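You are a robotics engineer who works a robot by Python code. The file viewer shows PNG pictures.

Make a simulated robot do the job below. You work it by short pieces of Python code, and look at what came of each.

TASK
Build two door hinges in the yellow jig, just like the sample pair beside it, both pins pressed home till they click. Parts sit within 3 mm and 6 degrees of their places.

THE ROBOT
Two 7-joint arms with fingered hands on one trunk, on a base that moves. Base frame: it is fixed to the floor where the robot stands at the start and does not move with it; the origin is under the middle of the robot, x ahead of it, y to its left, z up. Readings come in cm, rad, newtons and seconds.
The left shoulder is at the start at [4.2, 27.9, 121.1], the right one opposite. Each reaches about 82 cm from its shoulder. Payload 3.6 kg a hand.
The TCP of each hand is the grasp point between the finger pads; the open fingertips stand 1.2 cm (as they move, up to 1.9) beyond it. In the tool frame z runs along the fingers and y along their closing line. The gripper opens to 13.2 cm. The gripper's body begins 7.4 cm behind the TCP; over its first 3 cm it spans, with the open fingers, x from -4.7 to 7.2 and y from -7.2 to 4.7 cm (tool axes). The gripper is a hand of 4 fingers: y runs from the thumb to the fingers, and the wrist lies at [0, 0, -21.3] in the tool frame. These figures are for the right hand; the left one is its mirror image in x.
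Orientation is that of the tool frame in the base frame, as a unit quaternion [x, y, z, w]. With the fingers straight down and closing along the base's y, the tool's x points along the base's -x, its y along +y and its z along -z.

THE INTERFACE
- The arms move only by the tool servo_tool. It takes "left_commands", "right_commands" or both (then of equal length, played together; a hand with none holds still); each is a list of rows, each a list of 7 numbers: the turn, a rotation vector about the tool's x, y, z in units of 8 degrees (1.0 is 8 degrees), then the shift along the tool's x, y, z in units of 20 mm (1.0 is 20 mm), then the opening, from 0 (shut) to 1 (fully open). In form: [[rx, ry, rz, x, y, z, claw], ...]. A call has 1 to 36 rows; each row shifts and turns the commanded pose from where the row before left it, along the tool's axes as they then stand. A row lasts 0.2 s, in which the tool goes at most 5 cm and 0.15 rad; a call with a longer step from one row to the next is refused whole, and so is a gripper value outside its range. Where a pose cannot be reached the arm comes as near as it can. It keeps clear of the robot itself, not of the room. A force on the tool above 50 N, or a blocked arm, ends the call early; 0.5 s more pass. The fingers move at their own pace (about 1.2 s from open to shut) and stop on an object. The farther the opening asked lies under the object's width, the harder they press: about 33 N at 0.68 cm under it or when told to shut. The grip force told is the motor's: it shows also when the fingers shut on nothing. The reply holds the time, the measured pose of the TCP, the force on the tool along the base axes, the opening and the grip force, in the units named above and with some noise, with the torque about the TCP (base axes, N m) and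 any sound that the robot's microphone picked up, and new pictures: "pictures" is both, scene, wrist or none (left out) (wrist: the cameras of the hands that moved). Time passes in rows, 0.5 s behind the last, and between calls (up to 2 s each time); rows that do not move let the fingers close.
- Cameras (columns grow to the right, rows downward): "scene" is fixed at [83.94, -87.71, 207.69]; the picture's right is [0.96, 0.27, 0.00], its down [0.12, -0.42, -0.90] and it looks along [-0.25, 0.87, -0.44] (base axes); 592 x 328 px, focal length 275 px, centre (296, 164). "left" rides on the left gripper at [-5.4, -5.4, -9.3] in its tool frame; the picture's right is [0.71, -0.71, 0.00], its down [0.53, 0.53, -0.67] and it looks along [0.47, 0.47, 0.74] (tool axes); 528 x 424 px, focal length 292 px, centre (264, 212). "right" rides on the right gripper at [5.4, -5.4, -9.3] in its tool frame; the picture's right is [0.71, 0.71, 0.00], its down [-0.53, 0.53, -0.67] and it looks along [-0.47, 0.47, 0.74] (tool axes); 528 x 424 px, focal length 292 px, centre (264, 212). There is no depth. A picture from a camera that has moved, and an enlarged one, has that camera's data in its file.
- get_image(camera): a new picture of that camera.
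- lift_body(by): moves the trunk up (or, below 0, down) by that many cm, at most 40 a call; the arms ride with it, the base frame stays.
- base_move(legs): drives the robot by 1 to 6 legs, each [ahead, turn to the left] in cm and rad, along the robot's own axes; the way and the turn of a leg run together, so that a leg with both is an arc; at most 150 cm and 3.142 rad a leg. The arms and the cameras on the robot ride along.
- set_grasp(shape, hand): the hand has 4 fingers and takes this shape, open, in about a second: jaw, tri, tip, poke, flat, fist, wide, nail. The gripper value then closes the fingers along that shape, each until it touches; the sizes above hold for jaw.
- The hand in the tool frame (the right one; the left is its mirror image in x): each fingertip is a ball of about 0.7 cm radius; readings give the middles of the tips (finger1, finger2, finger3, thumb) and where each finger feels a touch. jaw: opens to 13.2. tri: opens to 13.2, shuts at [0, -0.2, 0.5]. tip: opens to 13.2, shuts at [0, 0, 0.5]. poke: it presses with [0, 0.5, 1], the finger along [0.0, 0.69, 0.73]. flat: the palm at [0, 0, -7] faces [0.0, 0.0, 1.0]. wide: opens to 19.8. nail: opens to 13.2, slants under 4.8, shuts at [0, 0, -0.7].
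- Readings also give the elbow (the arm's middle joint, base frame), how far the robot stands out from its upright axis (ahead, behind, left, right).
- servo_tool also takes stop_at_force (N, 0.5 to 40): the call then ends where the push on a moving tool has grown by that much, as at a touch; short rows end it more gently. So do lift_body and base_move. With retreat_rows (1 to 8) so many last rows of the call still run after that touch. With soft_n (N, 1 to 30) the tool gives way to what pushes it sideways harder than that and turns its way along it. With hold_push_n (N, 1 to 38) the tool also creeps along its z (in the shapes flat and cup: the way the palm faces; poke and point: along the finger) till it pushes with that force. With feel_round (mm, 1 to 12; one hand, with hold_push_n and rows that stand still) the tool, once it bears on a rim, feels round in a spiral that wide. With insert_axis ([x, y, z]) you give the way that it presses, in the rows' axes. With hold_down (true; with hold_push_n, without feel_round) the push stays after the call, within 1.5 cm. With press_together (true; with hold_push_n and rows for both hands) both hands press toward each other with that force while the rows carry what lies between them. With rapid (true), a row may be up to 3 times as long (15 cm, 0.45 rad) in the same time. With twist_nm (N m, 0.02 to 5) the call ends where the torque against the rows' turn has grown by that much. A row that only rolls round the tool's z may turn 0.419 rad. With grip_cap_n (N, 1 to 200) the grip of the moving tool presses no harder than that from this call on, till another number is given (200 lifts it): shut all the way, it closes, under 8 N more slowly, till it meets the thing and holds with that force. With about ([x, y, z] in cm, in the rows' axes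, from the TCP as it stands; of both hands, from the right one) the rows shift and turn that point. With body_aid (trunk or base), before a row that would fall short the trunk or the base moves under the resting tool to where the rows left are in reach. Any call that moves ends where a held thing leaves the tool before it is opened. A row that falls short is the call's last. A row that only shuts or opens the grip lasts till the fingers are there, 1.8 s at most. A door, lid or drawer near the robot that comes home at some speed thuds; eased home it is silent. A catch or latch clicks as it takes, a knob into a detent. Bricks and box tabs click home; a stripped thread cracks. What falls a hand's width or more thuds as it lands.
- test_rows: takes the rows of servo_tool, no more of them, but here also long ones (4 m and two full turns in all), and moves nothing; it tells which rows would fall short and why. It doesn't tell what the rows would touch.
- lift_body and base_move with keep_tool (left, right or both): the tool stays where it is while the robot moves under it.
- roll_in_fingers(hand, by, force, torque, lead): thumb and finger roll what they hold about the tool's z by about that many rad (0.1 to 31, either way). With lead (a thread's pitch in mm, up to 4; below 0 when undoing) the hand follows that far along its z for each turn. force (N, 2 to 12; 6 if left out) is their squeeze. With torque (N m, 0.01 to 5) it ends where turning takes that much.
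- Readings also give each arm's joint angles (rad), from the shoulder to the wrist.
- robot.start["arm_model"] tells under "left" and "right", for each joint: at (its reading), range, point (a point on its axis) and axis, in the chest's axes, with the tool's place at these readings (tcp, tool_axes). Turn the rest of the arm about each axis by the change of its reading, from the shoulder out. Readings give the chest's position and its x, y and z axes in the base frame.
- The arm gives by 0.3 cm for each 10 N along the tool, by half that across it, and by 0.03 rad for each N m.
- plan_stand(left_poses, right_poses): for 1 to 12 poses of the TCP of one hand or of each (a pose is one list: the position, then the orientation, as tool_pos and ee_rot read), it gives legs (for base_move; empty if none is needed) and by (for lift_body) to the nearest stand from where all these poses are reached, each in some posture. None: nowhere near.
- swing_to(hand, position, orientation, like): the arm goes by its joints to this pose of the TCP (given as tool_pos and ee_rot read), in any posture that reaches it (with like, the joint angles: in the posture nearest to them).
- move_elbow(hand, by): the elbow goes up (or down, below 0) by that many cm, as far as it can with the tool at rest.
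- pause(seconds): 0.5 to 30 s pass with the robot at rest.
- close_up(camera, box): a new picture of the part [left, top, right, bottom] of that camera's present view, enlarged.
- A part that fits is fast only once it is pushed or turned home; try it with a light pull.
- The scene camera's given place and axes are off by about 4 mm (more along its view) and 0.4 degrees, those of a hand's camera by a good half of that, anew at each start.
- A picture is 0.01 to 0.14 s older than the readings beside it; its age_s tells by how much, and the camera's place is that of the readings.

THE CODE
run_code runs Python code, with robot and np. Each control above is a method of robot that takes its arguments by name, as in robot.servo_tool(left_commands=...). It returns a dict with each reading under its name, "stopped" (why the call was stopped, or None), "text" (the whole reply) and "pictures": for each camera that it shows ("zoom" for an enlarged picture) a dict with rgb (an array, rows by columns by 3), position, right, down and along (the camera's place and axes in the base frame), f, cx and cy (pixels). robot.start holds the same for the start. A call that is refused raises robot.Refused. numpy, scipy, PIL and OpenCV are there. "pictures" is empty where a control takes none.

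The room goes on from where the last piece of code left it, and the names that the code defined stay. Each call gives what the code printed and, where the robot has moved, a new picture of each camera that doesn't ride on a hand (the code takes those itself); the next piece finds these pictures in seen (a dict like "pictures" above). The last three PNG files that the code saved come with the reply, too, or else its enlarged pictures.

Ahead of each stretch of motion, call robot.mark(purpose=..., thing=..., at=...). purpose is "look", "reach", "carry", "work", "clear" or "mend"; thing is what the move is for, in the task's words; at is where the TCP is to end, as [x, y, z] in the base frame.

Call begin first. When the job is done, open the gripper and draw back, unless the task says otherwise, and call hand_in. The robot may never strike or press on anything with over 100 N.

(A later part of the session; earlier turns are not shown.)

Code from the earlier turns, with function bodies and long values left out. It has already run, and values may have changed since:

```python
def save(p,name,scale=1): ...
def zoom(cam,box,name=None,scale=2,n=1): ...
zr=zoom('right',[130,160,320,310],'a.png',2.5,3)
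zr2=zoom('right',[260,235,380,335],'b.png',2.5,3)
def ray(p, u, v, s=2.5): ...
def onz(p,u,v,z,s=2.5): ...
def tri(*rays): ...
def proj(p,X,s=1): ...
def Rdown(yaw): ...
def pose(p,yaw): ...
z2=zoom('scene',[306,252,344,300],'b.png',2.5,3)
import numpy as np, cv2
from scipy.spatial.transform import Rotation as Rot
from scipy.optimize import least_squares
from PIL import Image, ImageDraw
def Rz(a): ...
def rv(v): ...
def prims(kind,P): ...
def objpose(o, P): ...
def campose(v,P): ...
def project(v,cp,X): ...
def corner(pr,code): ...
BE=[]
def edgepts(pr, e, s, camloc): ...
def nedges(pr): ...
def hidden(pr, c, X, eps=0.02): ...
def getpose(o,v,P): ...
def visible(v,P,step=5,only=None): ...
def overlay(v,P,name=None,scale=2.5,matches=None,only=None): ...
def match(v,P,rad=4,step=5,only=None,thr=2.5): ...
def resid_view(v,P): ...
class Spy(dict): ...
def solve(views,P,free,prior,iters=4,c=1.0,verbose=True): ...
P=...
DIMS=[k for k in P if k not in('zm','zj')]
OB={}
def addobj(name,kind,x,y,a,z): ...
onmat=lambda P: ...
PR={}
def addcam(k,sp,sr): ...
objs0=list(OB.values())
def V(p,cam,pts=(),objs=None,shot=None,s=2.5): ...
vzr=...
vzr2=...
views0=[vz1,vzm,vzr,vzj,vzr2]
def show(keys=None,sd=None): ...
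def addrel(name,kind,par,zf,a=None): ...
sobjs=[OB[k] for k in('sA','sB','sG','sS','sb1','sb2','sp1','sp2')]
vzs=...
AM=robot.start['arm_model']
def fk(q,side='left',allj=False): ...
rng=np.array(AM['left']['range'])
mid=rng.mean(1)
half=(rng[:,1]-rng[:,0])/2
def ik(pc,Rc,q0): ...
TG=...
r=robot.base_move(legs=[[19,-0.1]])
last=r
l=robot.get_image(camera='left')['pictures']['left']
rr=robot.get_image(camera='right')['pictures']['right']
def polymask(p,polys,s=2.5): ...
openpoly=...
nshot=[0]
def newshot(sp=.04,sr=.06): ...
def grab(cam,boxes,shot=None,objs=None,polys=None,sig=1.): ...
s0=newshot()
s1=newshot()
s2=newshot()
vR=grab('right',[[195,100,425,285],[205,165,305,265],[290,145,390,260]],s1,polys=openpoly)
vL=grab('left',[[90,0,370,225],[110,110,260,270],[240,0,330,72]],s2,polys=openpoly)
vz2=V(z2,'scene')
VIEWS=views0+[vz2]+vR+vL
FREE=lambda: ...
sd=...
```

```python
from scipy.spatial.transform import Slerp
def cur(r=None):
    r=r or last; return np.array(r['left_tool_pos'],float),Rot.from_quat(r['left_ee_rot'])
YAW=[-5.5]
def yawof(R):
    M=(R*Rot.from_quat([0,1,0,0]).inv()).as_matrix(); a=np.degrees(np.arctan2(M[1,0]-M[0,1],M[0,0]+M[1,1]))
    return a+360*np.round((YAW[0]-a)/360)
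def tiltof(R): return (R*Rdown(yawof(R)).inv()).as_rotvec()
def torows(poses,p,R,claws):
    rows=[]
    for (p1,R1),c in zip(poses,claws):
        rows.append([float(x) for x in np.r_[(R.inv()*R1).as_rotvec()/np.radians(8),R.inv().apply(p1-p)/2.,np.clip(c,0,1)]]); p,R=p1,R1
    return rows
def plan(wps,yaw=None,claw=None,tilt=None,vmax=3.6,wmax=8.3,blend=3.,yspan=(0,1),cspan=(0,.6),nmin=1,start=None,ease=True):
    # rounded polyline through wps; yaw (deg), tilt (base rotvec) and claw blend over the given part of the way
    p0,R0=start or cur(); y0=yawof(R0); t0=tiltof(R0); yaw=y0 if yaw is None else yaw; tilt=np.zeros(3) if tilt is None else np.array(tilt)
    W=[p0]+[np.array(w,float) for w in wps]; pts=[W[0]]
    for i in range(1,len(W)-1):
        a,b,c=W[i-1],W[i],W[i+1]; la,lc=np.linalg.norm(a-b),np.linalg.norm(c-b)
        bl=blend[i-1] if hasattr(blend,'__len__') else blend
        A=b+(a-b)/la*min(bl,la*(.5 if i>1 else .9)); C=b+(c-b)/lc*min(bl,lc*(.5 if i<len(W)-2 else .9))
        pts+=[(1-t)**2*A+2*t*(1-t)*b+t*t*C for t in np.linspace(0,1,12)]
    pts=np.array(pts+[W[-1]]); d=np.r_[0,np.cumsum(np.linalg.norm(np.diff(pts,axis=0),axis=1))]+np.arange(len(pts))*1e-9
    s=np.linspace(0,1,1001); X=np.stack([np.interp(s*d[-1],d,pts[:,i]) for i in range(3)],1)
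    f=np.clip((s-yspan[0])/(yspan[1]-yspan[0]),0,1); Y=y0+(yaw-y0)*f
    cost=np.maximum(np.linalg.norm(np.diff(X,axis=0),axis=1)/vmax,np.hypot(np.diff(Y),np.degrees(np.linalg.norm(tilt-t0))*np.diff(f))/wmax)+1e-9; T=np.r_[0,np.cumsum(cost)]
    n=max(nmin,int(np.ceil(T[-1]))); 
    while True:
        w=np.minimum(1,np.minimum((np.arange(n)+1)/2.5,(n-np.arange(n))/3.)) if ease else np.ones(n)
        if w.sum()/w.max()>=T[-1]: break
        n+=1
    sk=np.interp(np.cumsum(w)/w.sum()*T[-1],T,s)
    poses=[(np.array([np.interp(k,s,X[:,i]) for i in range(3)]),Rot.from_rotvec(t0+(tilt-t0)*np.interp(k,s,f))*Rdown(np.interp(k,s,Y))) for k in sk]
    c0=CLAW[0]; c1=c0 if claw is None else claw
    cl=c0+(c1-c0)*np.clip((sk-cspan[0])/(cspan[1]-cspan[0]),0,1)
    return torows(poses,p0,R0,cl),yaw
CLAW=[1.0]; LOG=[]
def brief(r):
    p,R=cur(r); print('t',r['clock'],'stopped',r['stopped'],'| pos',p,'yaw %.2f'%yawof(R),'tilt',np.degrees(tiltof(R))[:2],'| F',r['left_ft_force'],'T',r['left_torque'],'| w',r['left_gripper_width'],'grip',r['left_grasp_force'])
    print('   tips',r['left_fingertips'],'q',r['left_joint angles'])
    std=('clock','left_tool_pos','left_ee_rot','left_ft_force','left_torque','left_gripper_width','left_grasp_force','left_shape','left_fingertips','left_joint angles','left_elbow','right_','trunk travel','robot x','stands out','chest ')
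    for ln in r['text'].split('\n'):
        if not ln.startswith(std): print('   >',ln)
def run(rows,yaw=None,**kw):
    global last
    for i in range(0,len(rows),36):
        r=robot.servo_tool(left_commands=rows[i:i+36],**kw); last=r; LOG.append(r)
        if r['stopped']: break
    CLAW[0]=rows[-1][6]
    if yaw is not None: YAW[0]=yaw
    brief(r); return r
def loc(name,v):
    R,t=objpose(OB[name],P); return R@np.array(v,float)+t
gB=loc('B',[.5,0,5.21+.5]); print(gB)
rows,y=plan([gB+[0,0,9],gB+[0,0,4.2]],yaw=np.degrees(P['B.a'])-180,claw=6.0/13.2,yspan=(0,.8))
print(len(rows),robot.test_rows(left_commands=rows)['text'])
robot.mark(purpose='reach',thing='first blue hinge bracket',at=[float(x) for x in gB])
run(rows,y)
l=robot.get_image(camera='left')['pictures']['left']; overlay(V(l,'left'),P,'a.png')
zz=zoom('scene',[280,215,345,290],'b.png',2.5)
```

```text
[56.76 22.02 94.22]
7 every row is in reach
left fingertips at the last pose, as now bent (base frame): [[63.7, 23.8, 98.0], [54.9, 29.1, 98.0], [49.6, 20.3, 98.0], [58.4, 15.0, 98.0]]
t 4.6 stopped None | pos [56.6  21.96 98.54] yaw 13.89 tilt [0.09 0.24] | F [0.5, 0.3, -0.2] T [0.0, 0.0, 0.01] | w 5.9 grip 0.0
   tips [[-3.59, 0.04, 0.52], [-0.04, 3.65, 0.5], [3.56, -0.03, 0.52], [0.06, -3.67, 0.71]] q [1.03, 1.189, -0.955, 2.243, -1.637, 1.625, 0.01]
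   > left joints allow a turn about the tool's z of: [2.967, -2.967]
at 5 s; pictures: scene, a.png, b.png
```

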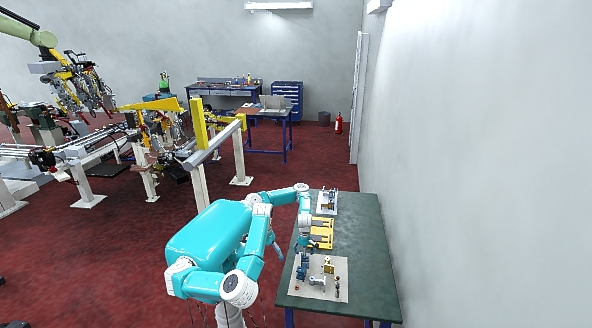

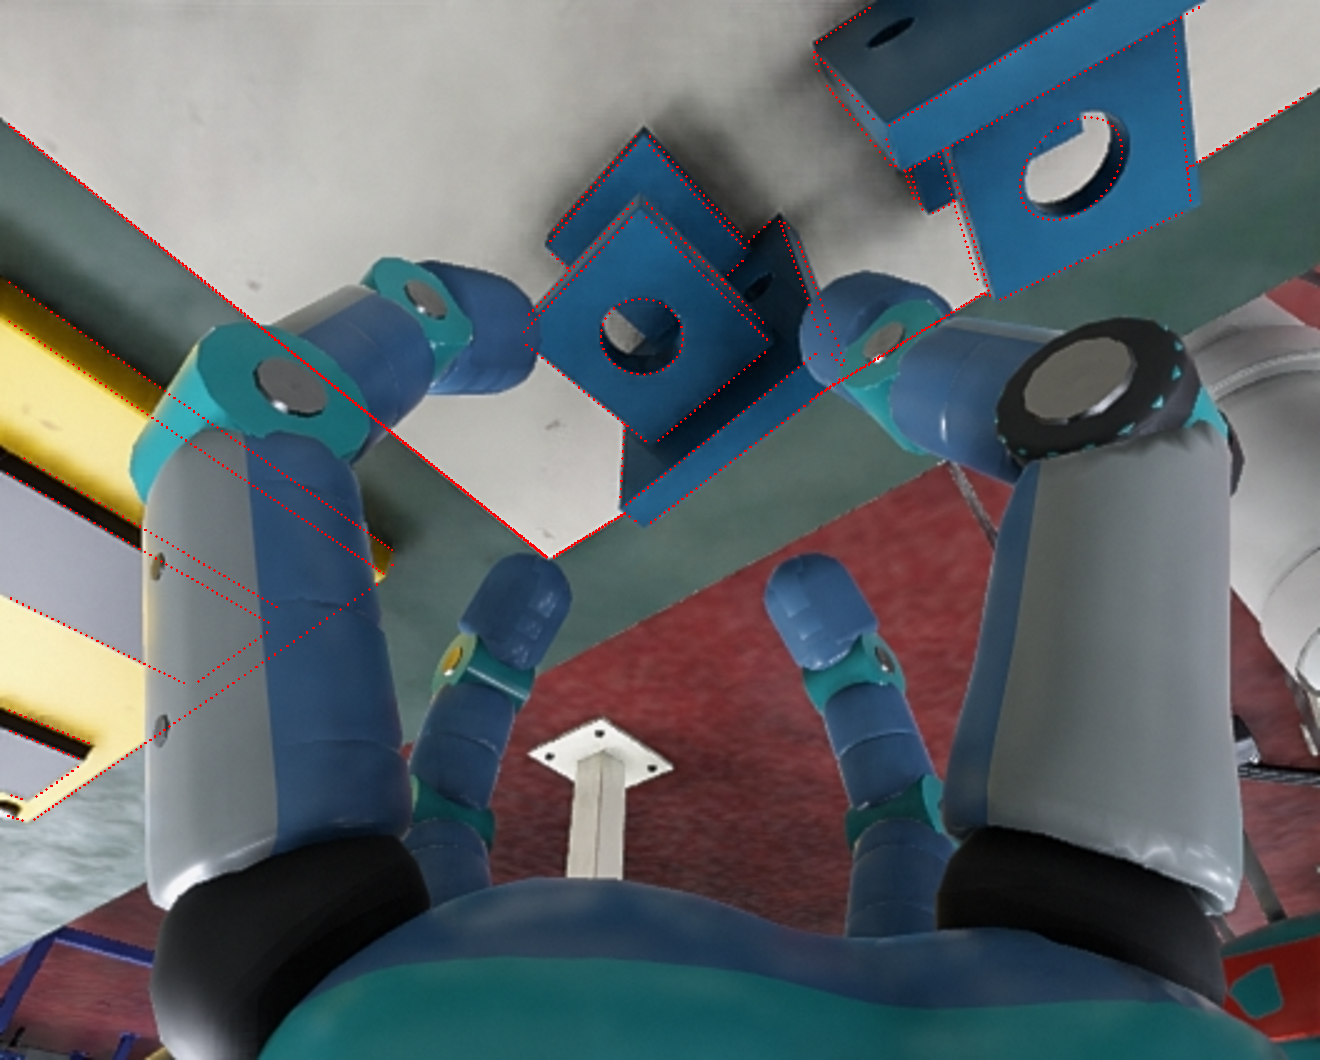

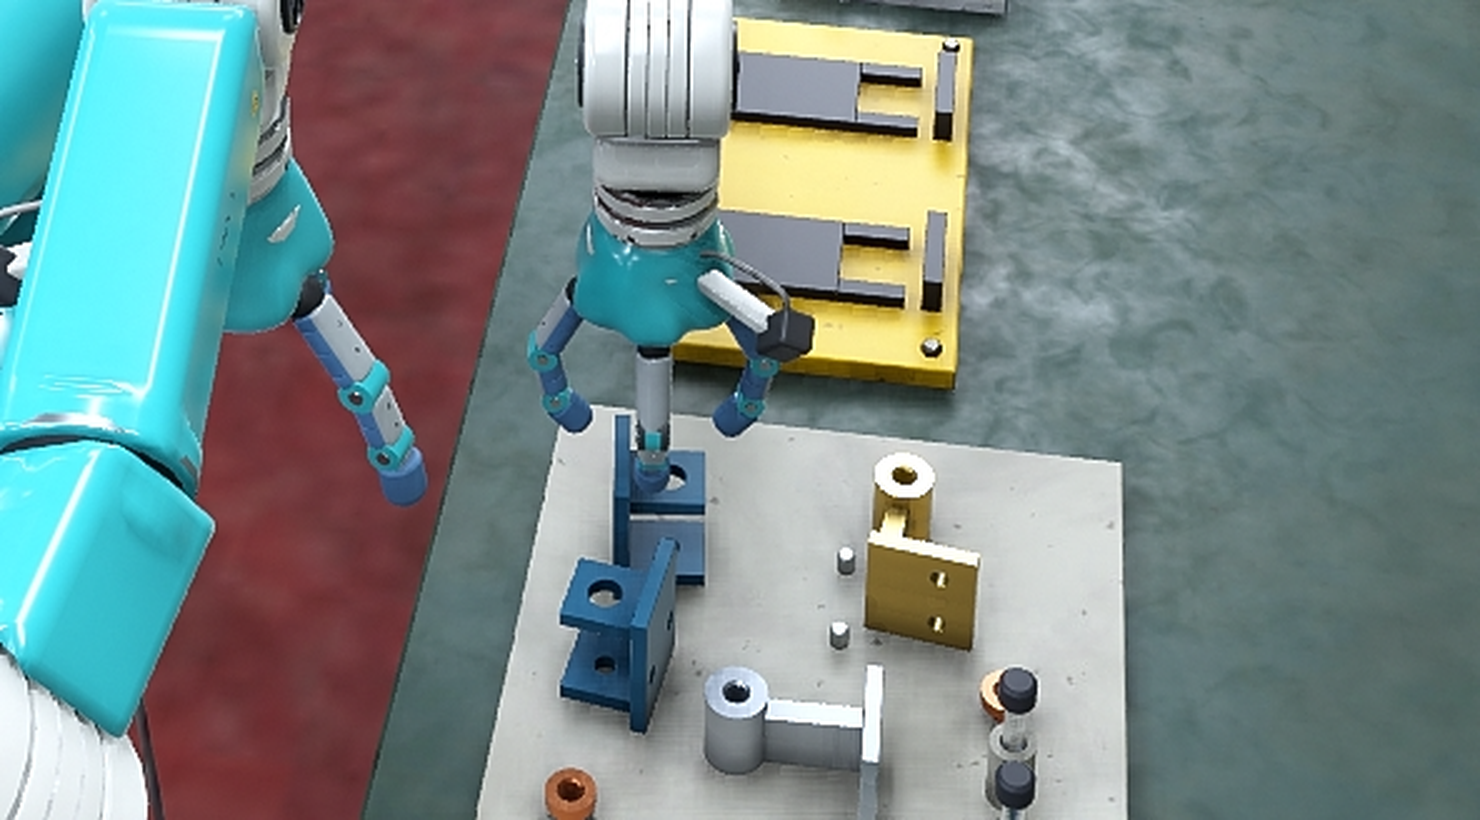

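```python
CR=np.array([[.7071,-.7071,0],[.5265,.5265,-.6676],[.472,.472,.7446]]); CT=np.array([-5.35,-5.35,-9.2])
p,R=cur(); CR=np.stack([R.inv().apply(l[k]) for k in('right','down','along')]); CT=R.inv().apply(l['position']-p); print(CR,CT)
def tray(u,v,s=2.5): return CT,np.array([(u/s-264)/292.1,(v/s-212)/292.1,1])@CR
def tplane(u,v,ax,val):
    o,d=tray(u,v); return o+d*(val-o[ax])/d[ax]
for off in(.85,1.0):
    print('f1 DIP',tplane(425,297,1,-off),'PIP',tplane(292,384,1,-off-.1),'| th DIP',tplane(884,343,0,-off),'PIP',tplane(1078,377,0,-off-.1),'| f2 DIP',tplane(452,659,0,-off),'f3',tplane(884,658,1,-off))
    print('open: f1 DIP',tplane(239,177,1,-off),'PIP',tplane(222,369,1,-off-.1),'| th DIP',tplane(1116,172,0,-off),'PIP',tplane(1130,364,0,-off-.1))
zz=zoom('scene',[290,232,322,262],'b.png',2.5)
```

```text
[[ 0.71 -0.71 -0.  ]
 [ 0.53  0.53 -0.67]
 [ 0.47  0.47  0.74]] [-5.46 -5.19 -9.27]
f1 DIP [-4.83 -0.85 -1.46] PIP [-5.4  -0.95 -4.13] | th DIP [-0.85 -4.19 -1.67] PIP [-0.95 -5.44 -4.08] | f2 DIP [-0.85  4.51 -1.35] f3 [ 4.31 -0.85 -1.44]
open: f1 DIP [-6.77 -0.85 -1.86] PIP [-5.83 -0.95 -4.43] | th DIP [-0.85 -6.79 -1.75] PIP [-0.95 -5.76 -4.28]
f1 DIP [-4.85 -1.   -1.73] PIP [-5.4  -1.1  -4.31] | th DIP [-1.   -4.22 -1.92] PIP [-1.1  -5.44 -4.25] | f2 DIP [-1.    4.19 -1.61] f3 [ 3.97 -1.   -1.72]
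open: f1 DIP [-6.73 -1.   -2.12] PIP [-5.81 -1.1  -4.6 ] | th DIP [-1.   -6.74 -1.99] PIP [-1.1  -5.75 -4.44]
at 5 s; pictures: b.png
```

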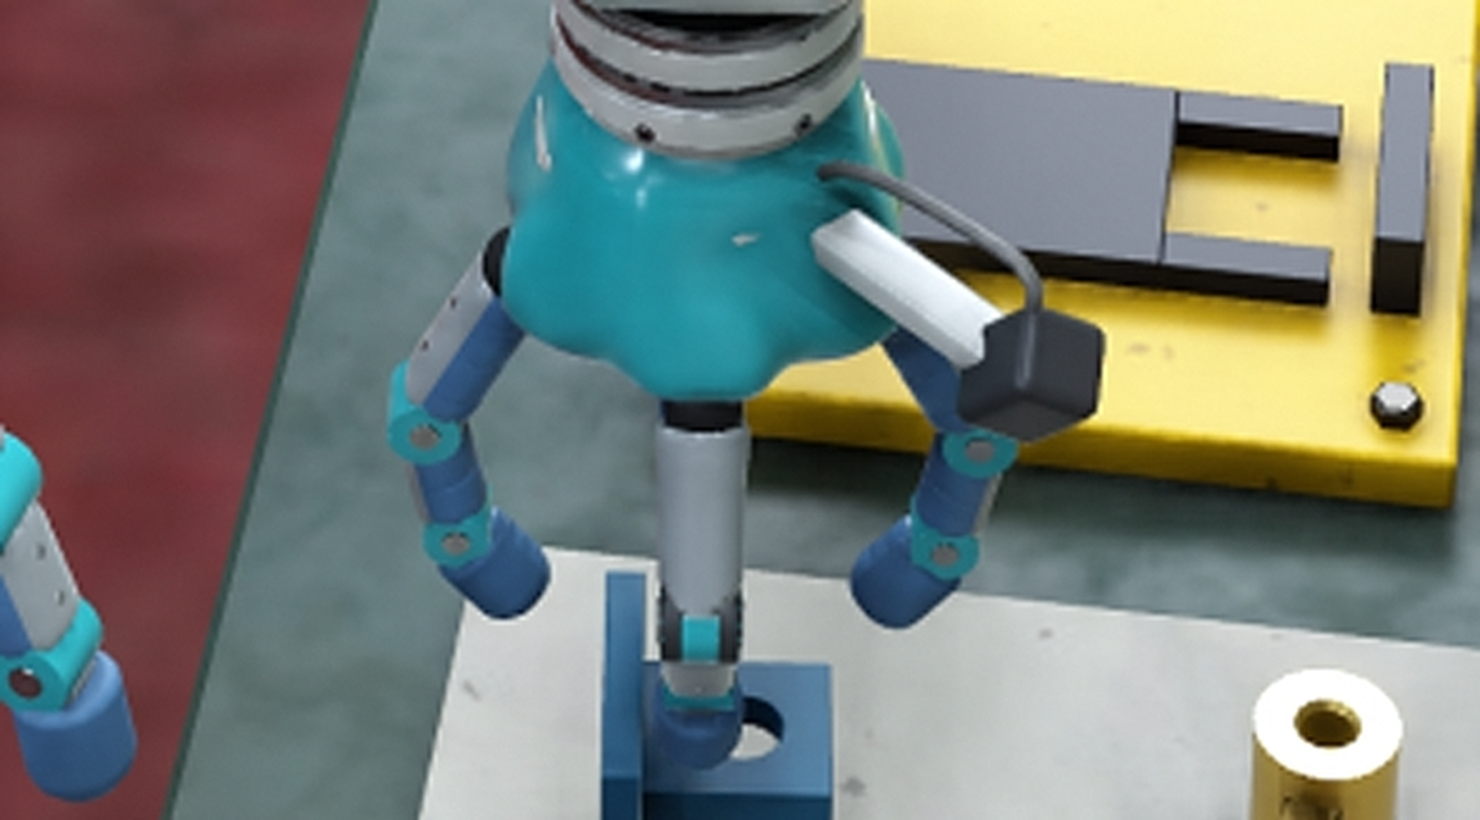

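```python
gi=robot.get_image(camera='left'); print(gi.keys()); print(gi['text'])
CT0=np.array([-5.35,-5.35,-9.21])
def finger_chain(tip,thumb=False):
    tip=np.array(tip,float); az=FAZ_(tip); rho=np.hypot(tip[0],tip[1]); z=tip[2]
    def ch(a):
        a1,a2=a; a3=(a1-a2*1.46) if not thumb else (a1-a2+max(0,a2-.35)*.38-.0)
        p0=np.array([2.9,-8.3]); p1=p0+4.85*np.array([np.sin(a1),np.cos(a1)]); p2=p1+2.73*np.array([np.sin(a1-a2),np.cos(a1-a2)]); p3=p2+2.35*np.array([np.sin(a3),np.cos(a3)]); return np.array([p0,p1,p2,p3])
    s=least_squares(lambda a:ch(a)[3]-[rho,z],[.5,.7],bounds=([-1,0],[1.5,2.2])); c=ch(s.x)
    return np.stack([c[:,0]*az[0],c[:,0]*az[1],c[:,1]],1)
def FAZ_(tip): return tip[:2]/np.linalg.norm(tip[:2])
def handmask(p,tips,rad=(1.35,1.35,1.15)):
    H,W=p['rgb'].shape[:2]; uu,vv=np.meshgrid(np.arange(0,W,2)+1.,np.arange(0,H,2)+1.)
    d=np.stack([(uu-p['cx'])/p['f'],(vv-p['cy'])/p['f'],np.ones_like(uu)],-1); m=d[...,1]*292.1+212>345; d=d@CR; d/=np.linalg.norm(d,axis=-1,keepdims=True)
    for i,t in enumerate(tips):
        c=finger_chain(t,i==3)
        for k in range(3):
            for s in np.linspace(0,1,8):
                X=c[k]+s*(c[k+1]-c[k])-CT0; r_=rad[k] if not(k==2 and s>.5) else rad[2]-.2*(s-.5)*2
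                m|=(X@X-(d@X)**2<r_**2)&(d@X>0)
    return np.repeat(np.repeat(m,2,0),2,1)[:H,:W]
def boxaround(p,X,margin=12):
    uv=proj(p,X); lo=np.maximum(uv.min(0)-margin,0); hi=np.minimum(uv.max(0)+margin,[p['cx']*2,p['cy']*2]); return [int(lo[0]),int(lo[1]),int(np.ceil(hi[0])),int(np.ceil(hi[1]))]
def look(boxes,objs):
    sh=newshot(); vs=grab('left',boxes,sh,objs)
    for v in vs: v['mask']=handmask(v['p'],last['left_fingertips'])
    return vs
def refit(new,free=None,rads=(6,3,2),allv=True):
    global sd
    for rad in rads:
        for v in new: v['M']=match(v,P,rad=rad,step=6)
        sd=solve((VIEWS if allv else [])+new,P,free or FREE(),PR,iters=2,c=rad/4,verbose=False)
    print([(len(r_),round(float(np.median(np.abs(r_))),2)) for r_ in[resid_view(v,P) for v in new] if len(r_)])
P['mt']=.4; PR['mt']=(.4,.001)
def dropmatbottom(vs):
    for v in vs: v['M']=[E for E in v.get('M',[]) if not(E['o']['name']=='mat' and BE[E['e']][0][2]==0)]
_match=match
def match(v,P,**kw): return [E for E in _match(v,P,**kw) if not(E['o']['name']=='mat' and BE[E['e']][0][2]==0)]
dropmatbottom(VIEWS)
vs=look([None,[195,40,345,220],[320,0,490,130]],objs0)
refit(vs); VIEWS+=vs
def showall(): show([k for k in FREE() if not(k[0]=='s' and k[1].isdigit())])
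showall()
im=np.array(overlay(vs[0],P)); m=cv2.resize(vs[0]['mask'].astype(np.uint8),(im.shape[1],im.shape[0]))>0; im[m]=im[m]*.6+np.array([0,80,0]); Image.fromarray(im).save('a.png'); overlay(vs[1],P,'b.png');
```

```text
dict_keys(['stopped', 'text', 'taken', 'pictures'])
taken
[(357, 0.19), (527, 0.27), (414, 0.25)]
ef=1.79, ep=2.03, ew=1.79, et=0.78, eh=5.61, pt=0.76, pw=2.79, ph=7.01, r1=0.84, r2=0.52, rb=1.50, hb=3.83, L=6.02, wt=0.56, hw0=0.00, hw=2.98, lt=0.77, l0=0.58, l1=4.80, lh=5.79, rh=0.66, bs=0.65, bl=0.76, bf=1.19, bh=1.46, bi=0.63, hr=1.10, hh=3.39, pr=0.48, pl=5.70, phr=0.86, phh=1.12, phr2=0.82, mw=29.99, ml=30.05, mt=0.40, jw=17.44, jl=30.00, jt=1.21, jy1=7.57, jy2=22.62, jx0=1.29, jx1=10.64, jx2=14.43, jpw=2.98, jph=0.77, jri=1.90, jx3=15.39, jx4=16.55, jsw=2.93, jsh=2.13, zm=88.57, zj=89.39, mat.x=52.80, mat.y=1.68, mat.a=7.05, jig.x=52.04, jig.y=36.42, jig.a=7.06, A.x=56.14, A.y=14.14, A.a=-0.44, B.x=57.32, B.y=22.25, B.a=194.04, S.x=63.24, S.y=11.65, S.a=188.27, G.x=68.42, G.y=27.30, G.a=89.48, b1.x=56.65, b1.y=6.16, b2.x=75.30, b2.y=17.29, h1.x=76.83, h1.y=7.50, h2.x=76.19, h2.y=12.67, pz=6.22, p1.x=77.00, p1.y=8.00, p2.x=76.50, p2.y=13.00, scene.0=0.01, scene.1=0.39, scene.2=-0.34, scene.3=-0.14, scene.4=-0.31, scene.5=0.32, right.0=0.08, right.1=0.21, right.2=0.06, right.3=-0.00, right.4=0.02, right.5=0.24, left.0=-0.10, left.1=0.06, left.2=0.07, left.3=0.06, left.4=0.10, left.5=0.04
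at 5 s; pictures: a.png, b.png
```

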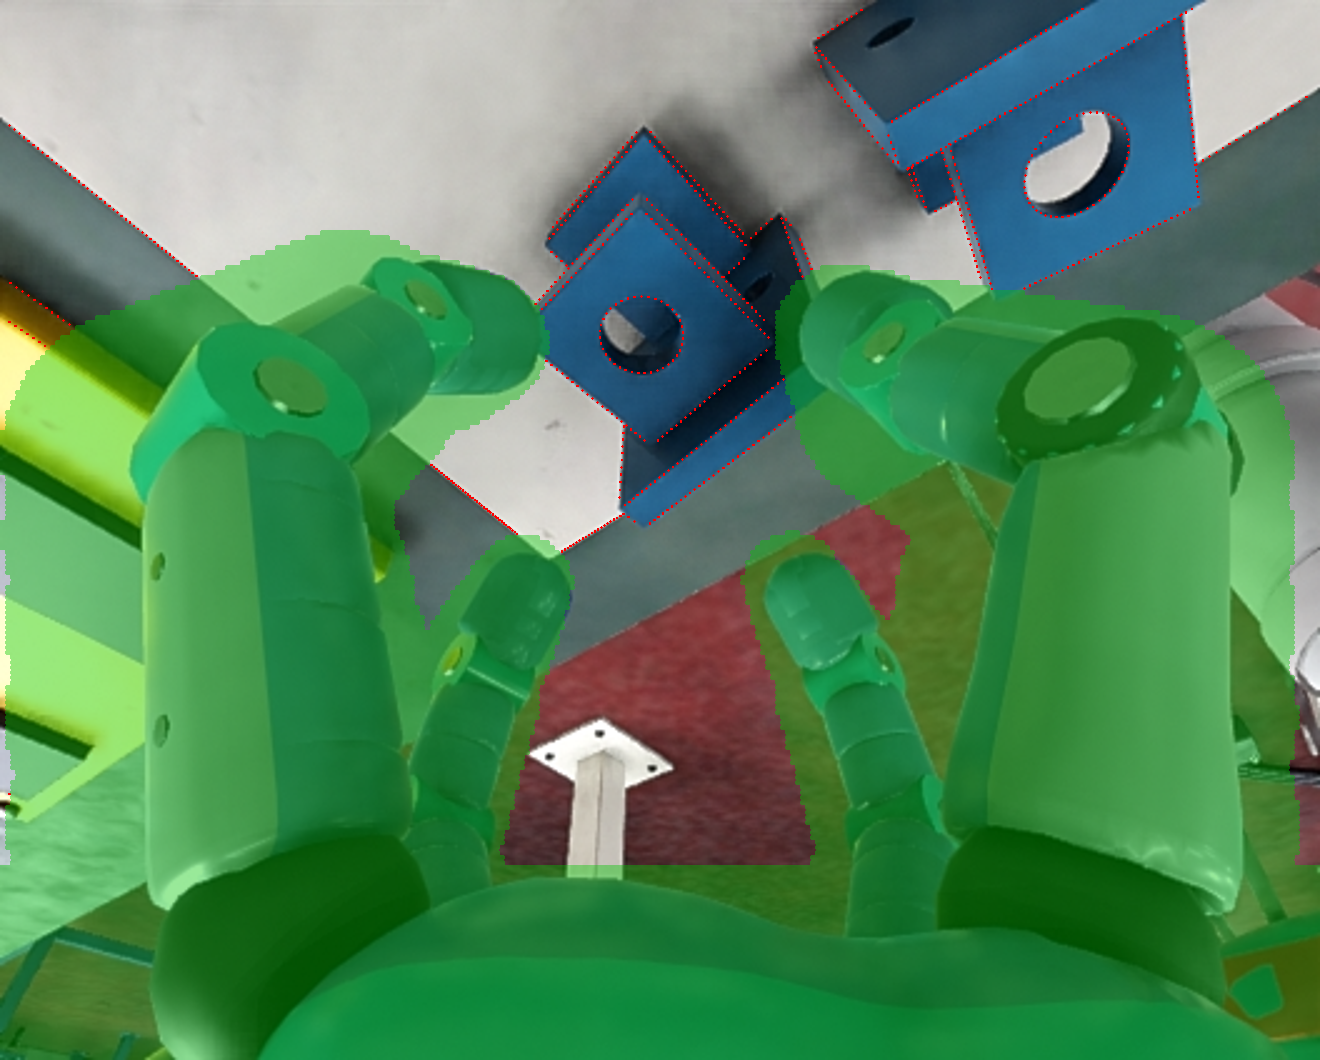

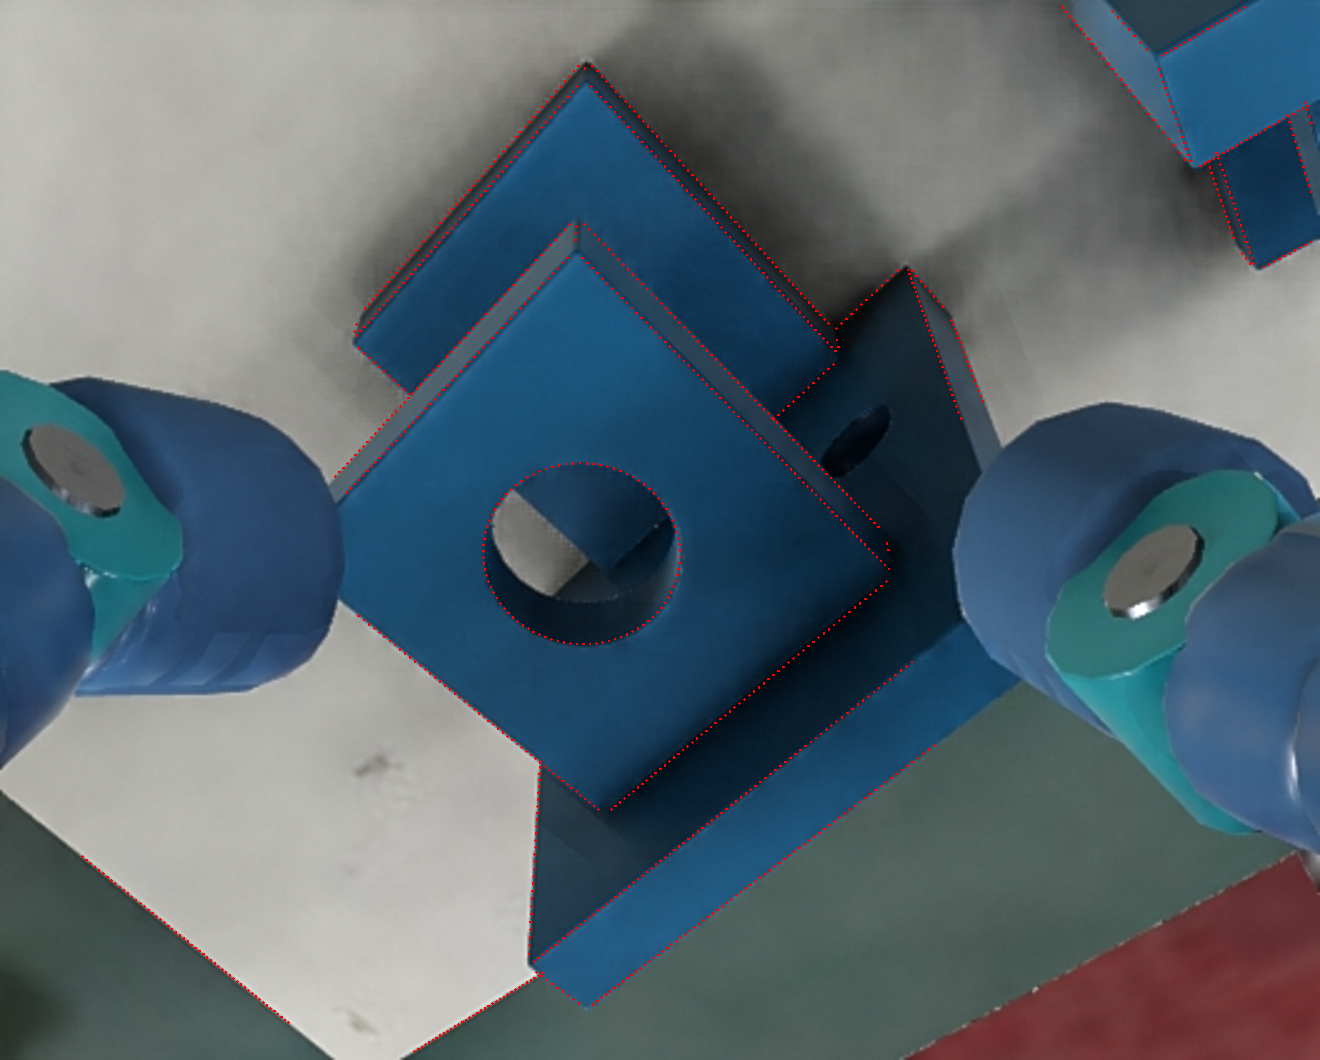

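```python
def toolfrom(p):
    M=np.stack([p['right'],p['down'],p['along']],1)@CR; U,_,Vt=np.linalg.svd(M); R=Rot.from_matrix(U@Vt)
    return np.array(p['position'])-R.apply(CT0),R
# nominal camera axes in the tool frame
a_=np.array([-CT0[0],-CT0[1],0]); al=np.array([.4729,.4729,.7435]); al/=np.linalg.norm(al); ri=np.array([1,-1,0])/2**.5; CR=np.stack([ri,np.cross(al,ri),al]); print(CR)
for p_,r_ in((vL[0]['p'],None),(l,last)):
    tp,tR=toolfrom(p_); print(tp,yawof(tR),np.degrees(tiltof(tR)))
def now():
    return toolfrom(robot.get_image(camera='left')['pictures']['left'])
gB=loc('B',[.49,0,5.22+.52]); print(gB)
rows,y=plan([gB],yaw=np.degrees(P['B.a'])-180,claw=5.6/13.2,cspan=(0,.2),vmax=1.5,start=now())
run(rows,y,stop_at_force=6)
print(now()[0])
if not last['stopped']:
    run([[0,0,0,0,0,0,0.]],grip_cap_n=20)
    print(now()[0])
l=robot.get_image(camera='left')['pictures']['left']; overlay(V(l,'left'),P,'a.png');
```

```text
[[ 0.71 -0.71  0.  ]
 [ 0.53  0.53 -0.67]
 [ 0.47  0.47  0.74]]
[ 55.49  26.47 113.89] -5.498644112927066 [-0.08 -0.01  0.  ]
[56.67 22.13 98.6 ] 13.904448073208306 [ 0.02  0.24 -0.  ]
[56.85 22.13 94.31]
t 6.8 stopped None | pos [56.91 22.04 94.35] yaw 14.14 tilt [-0.21 -0.14] | F [0.1, -0.3, -0.4] T [-0.01, -0.02, -0.01] | w 5.63 grip 0.1
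   tips [[-3.58, 0.01, 0.45], [-0.08, 3.46, 0.44], [3.44, 0.0, 0.45], [-0.03, -3.54, 0.49]] q [0.956, 1.152, -1.012, 2.213, -1.759, 1.566, -0.003]
   > left joints allow a turn about the tool's z of: [2.967, -3.142]
[57.   22.06 94.34]
t 8.3 stopped None | pos [56.82 22.11 94.12] yaw 14.14 tilt [-0.23 -0.03] | F [0.0, -0.9, -0.6] T [-0.02, 0.04, -0.01] | w 3.61 grip 19.9
   tips [[-2.93, 0.02, 0.45], [0.04, 2.05, 0.43], [2.51, 0.08, 0.43], [0.05, -2.24, 0.48]] q [0.953, 1.154, -1.012, 2.217, -1.761, 1.564, -0.002]
   > left_mean force: [0.31, -0.45, 0.34]
   > left_touch: [[-2.54, -0.03, 0.46], [0.0, 1.81, 0.38], [2.02, 0.0, 0.46], [-0.02, -1.84, 0.46]]
   > left joints allow a turn about the tool's z of: [2.967, -3.142]
[56.92 22.05 94.29]
at 8 s; pictures: scene, a.png
```

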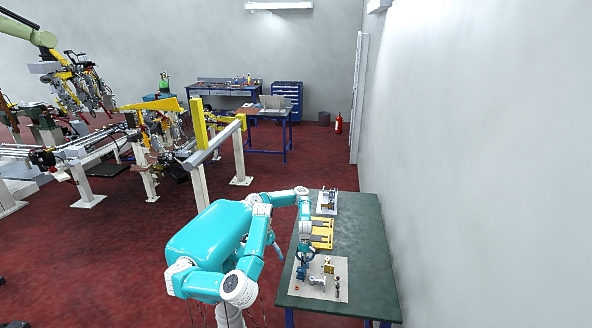

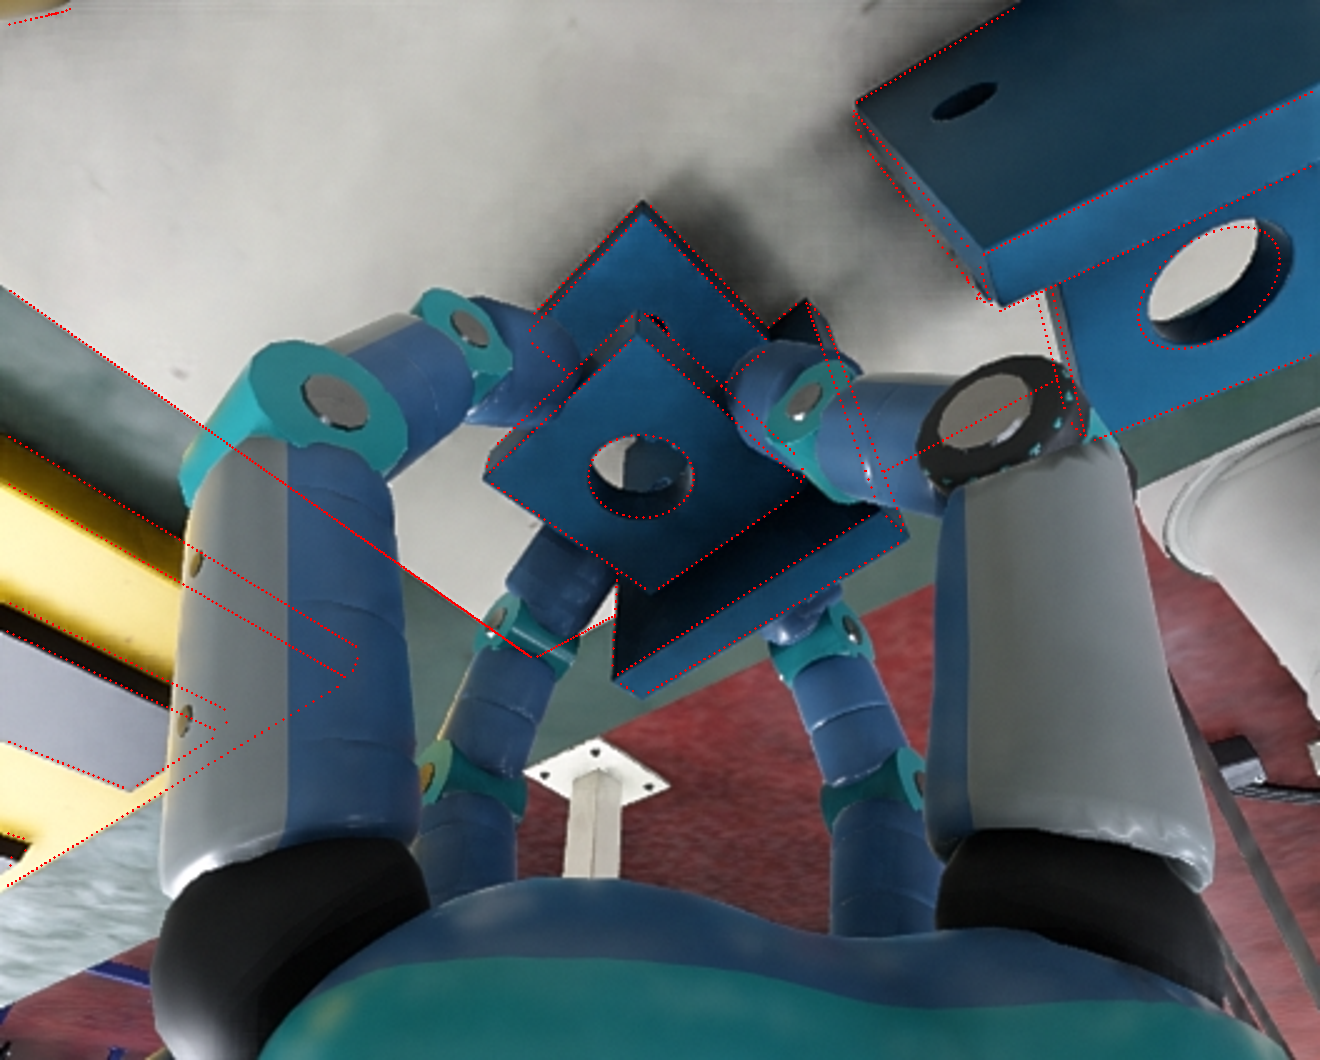

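```python
for k in list(PR):
    if k[0]=='s' and k[1].isdigit() and k[-1] in '012': PR[k]=(0,.07)
def newshot(sp=.07,sr=.06):
    nshot[0]+=1; k='s%d'%nshot[0]; addcam(k,sp,np.radians(sr)); return k
def tooltrue(v,P):
    R,t=campose(v,P); d=np.array([P['left.%d'%i] for i in range(6)])
    R0=R@rv(d[3:]).T; t0=t-R0@d[:3]; Rt=R0@CR
    return Rt,t0-Rt@CT0
def held(name,kind,v,Rw,tw):
    Rt,tt=tooltrue(v,P); R0=Rt.T@Rw; t0=Rt.T@(tw-tt)
    for i in range(3): P[name+'.%d'%i]=t0[i]; P[name+'.%d'%(i+3)]=0.; PR[name+'.%d'%i]=(t0[i],.5); PR[name+'.%d'%(i+3)]=(0,.1)
    def inhand(P): return rv([P[name+'.%d'%i] for i in(3,4,5)])@R0,np.array([P[name+'.%d'%i] for i in range(3)])
    def pf(v,P):
        Rt,tt=tooltrue(v,P); R,t=inhand(P); return Rt@R,tt+Rt@t
    OB[name]=dict(name=name,kind=kind,pose=pf,inhand=inhand); return OB[name]
def without(objs,*names): return [o for o in objs if o['name'] not in names]
WORLD=without(objs0,'B')
vs=look([None,[180,70,380,290]],WORLD)
hB=held('hB','br',vs[0],*objpose(OB['B'],P))
for v in vs: v['objs'].append(hB)
refit(vs); VIEWS+=vs
def report(o,v):
    R,t=getpose(o,v,P); a=np.arctan2(R[1,0],R[0,0]); print(o['name'],'at',t,'yaw %.2f'%np.degrees(a),'tilt',np.degrees(Rot.from_matrix(R@Rz(a).T).as_rotvec())[:2],'| in tool',o['inhand'](P)[1] if 'inhand' in o else '')
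report(hB,vs[0]); report(OB['B'],vs[0]); show(['left.%d'%i for i in range(6)]+['zm','zj'])
def station(k,dx=0,dy=0,dz=0):
    xh=(P['jx1']+P['jx3'])/2-(P['ep']+P['pt']-P['ef'])/2
    return Rz(P['jig.a']),loc('jig',[xh+dx,P['jy%d'%k]+dy,dz])
def toolfor(o,Rw,tw):
    R,t=o['inhand'](P); Rt=Rw@R.T; return tw-Rt@t,Rot.from_matrix(Rt)
def here(v): Rt,tt=tooltrue(v,P); return tt,Rot.from_matrix(Rt)
p0,R0=here(vs[0]); pt,Rt=toolfor(hB,*station(2)); print(p0,pt)
rows,y=plan([p0+[0,0,7],pt+[0,0,7],pt+[0,0,2.9]],yaw=np.degrees(P['jig.a'])+180,yspan=(.18,.92),start=(p0,R0),blend=[4,3])
print(len(rows),robot.test_rows(left_commands=rows)['text'])
```

```text
[(314, 0.19), (332, 0.24)]
hB at [57.3  22.28 88.6 ] yaw -165.74 tilt [-0.11  0.08] | in tool [-0.47  0.09  5.62]
B at [57.33 22.24 88.6 ] yaw -165.95 tilt [0. 0.] | in tool 
left.0=-0.09, left.1=0.06, left.2=0.09, left.3=0.06, left.4=0.08, left.5=0.04, zm=88.60, zj=89.41
[56.87 22.09 94.23] [62.14 60.53 95.04]
27 every row is in reach
left fingertips at the last pose, as now bent (base frame): [[59.3, 60.1, 97.6], [62.5, 58.4, 97.6], [64.7, 60.8, 97.6], [61.9, 62.7, 97.5]]
at 8 s; pictures: scene, 058_zoom.png
```

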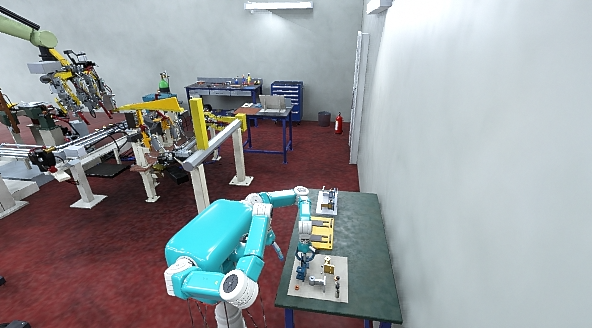

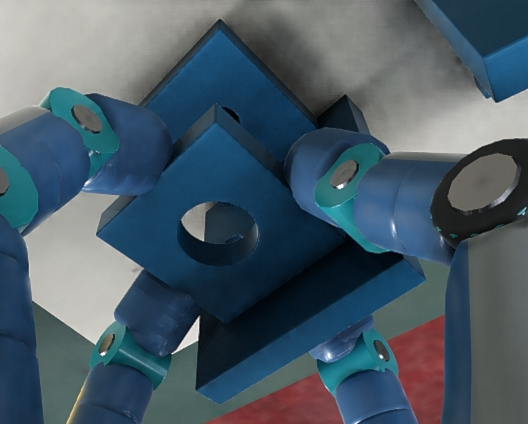

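```python
robot.mark(purpose='carry',thing='first blue hinge bracket',at=[float(x) for x in pt])
run(rows,y)
vs=look([None,[170,20,390,290]],WORLD+[hB]+sobjs)
overlay(vs[0],P,'a.png'); overlay(vs[1],P,'b.png')
zz=zoom('scene',[300,195,345,240],'c.png',2.5)
```

```text
t 9.6 stopped stopped in row 5 (left hand): the held thing left the tool; the commanded pose is now the measured one | pos [ 57.14  23.89 101.  ] yaw 14.70 tilt [-0.1  -0.13] | F [0.3, 0.2, 0.3] T [0.01, 0.03, -0.04] | w 1.26 grip 0.1
   tips [[-1.51, -0.01, 0.55], [0.06, 1.16, 0.49], [1.35, -0.03, 0.51], [0.0, -1.16, 0.49]] q [1.035, 1.267, -0.894, 2.241, -1.571, 1.639, -0.038]
   > left joints allow a turn about the tool's z of: [2.967, -2.967]
   > stopped in row 5 (left hand): the held thing left the tool; the commanded pose is now the measured one
at 10 s; pictures: scene, a.png, b.png, c.png
```

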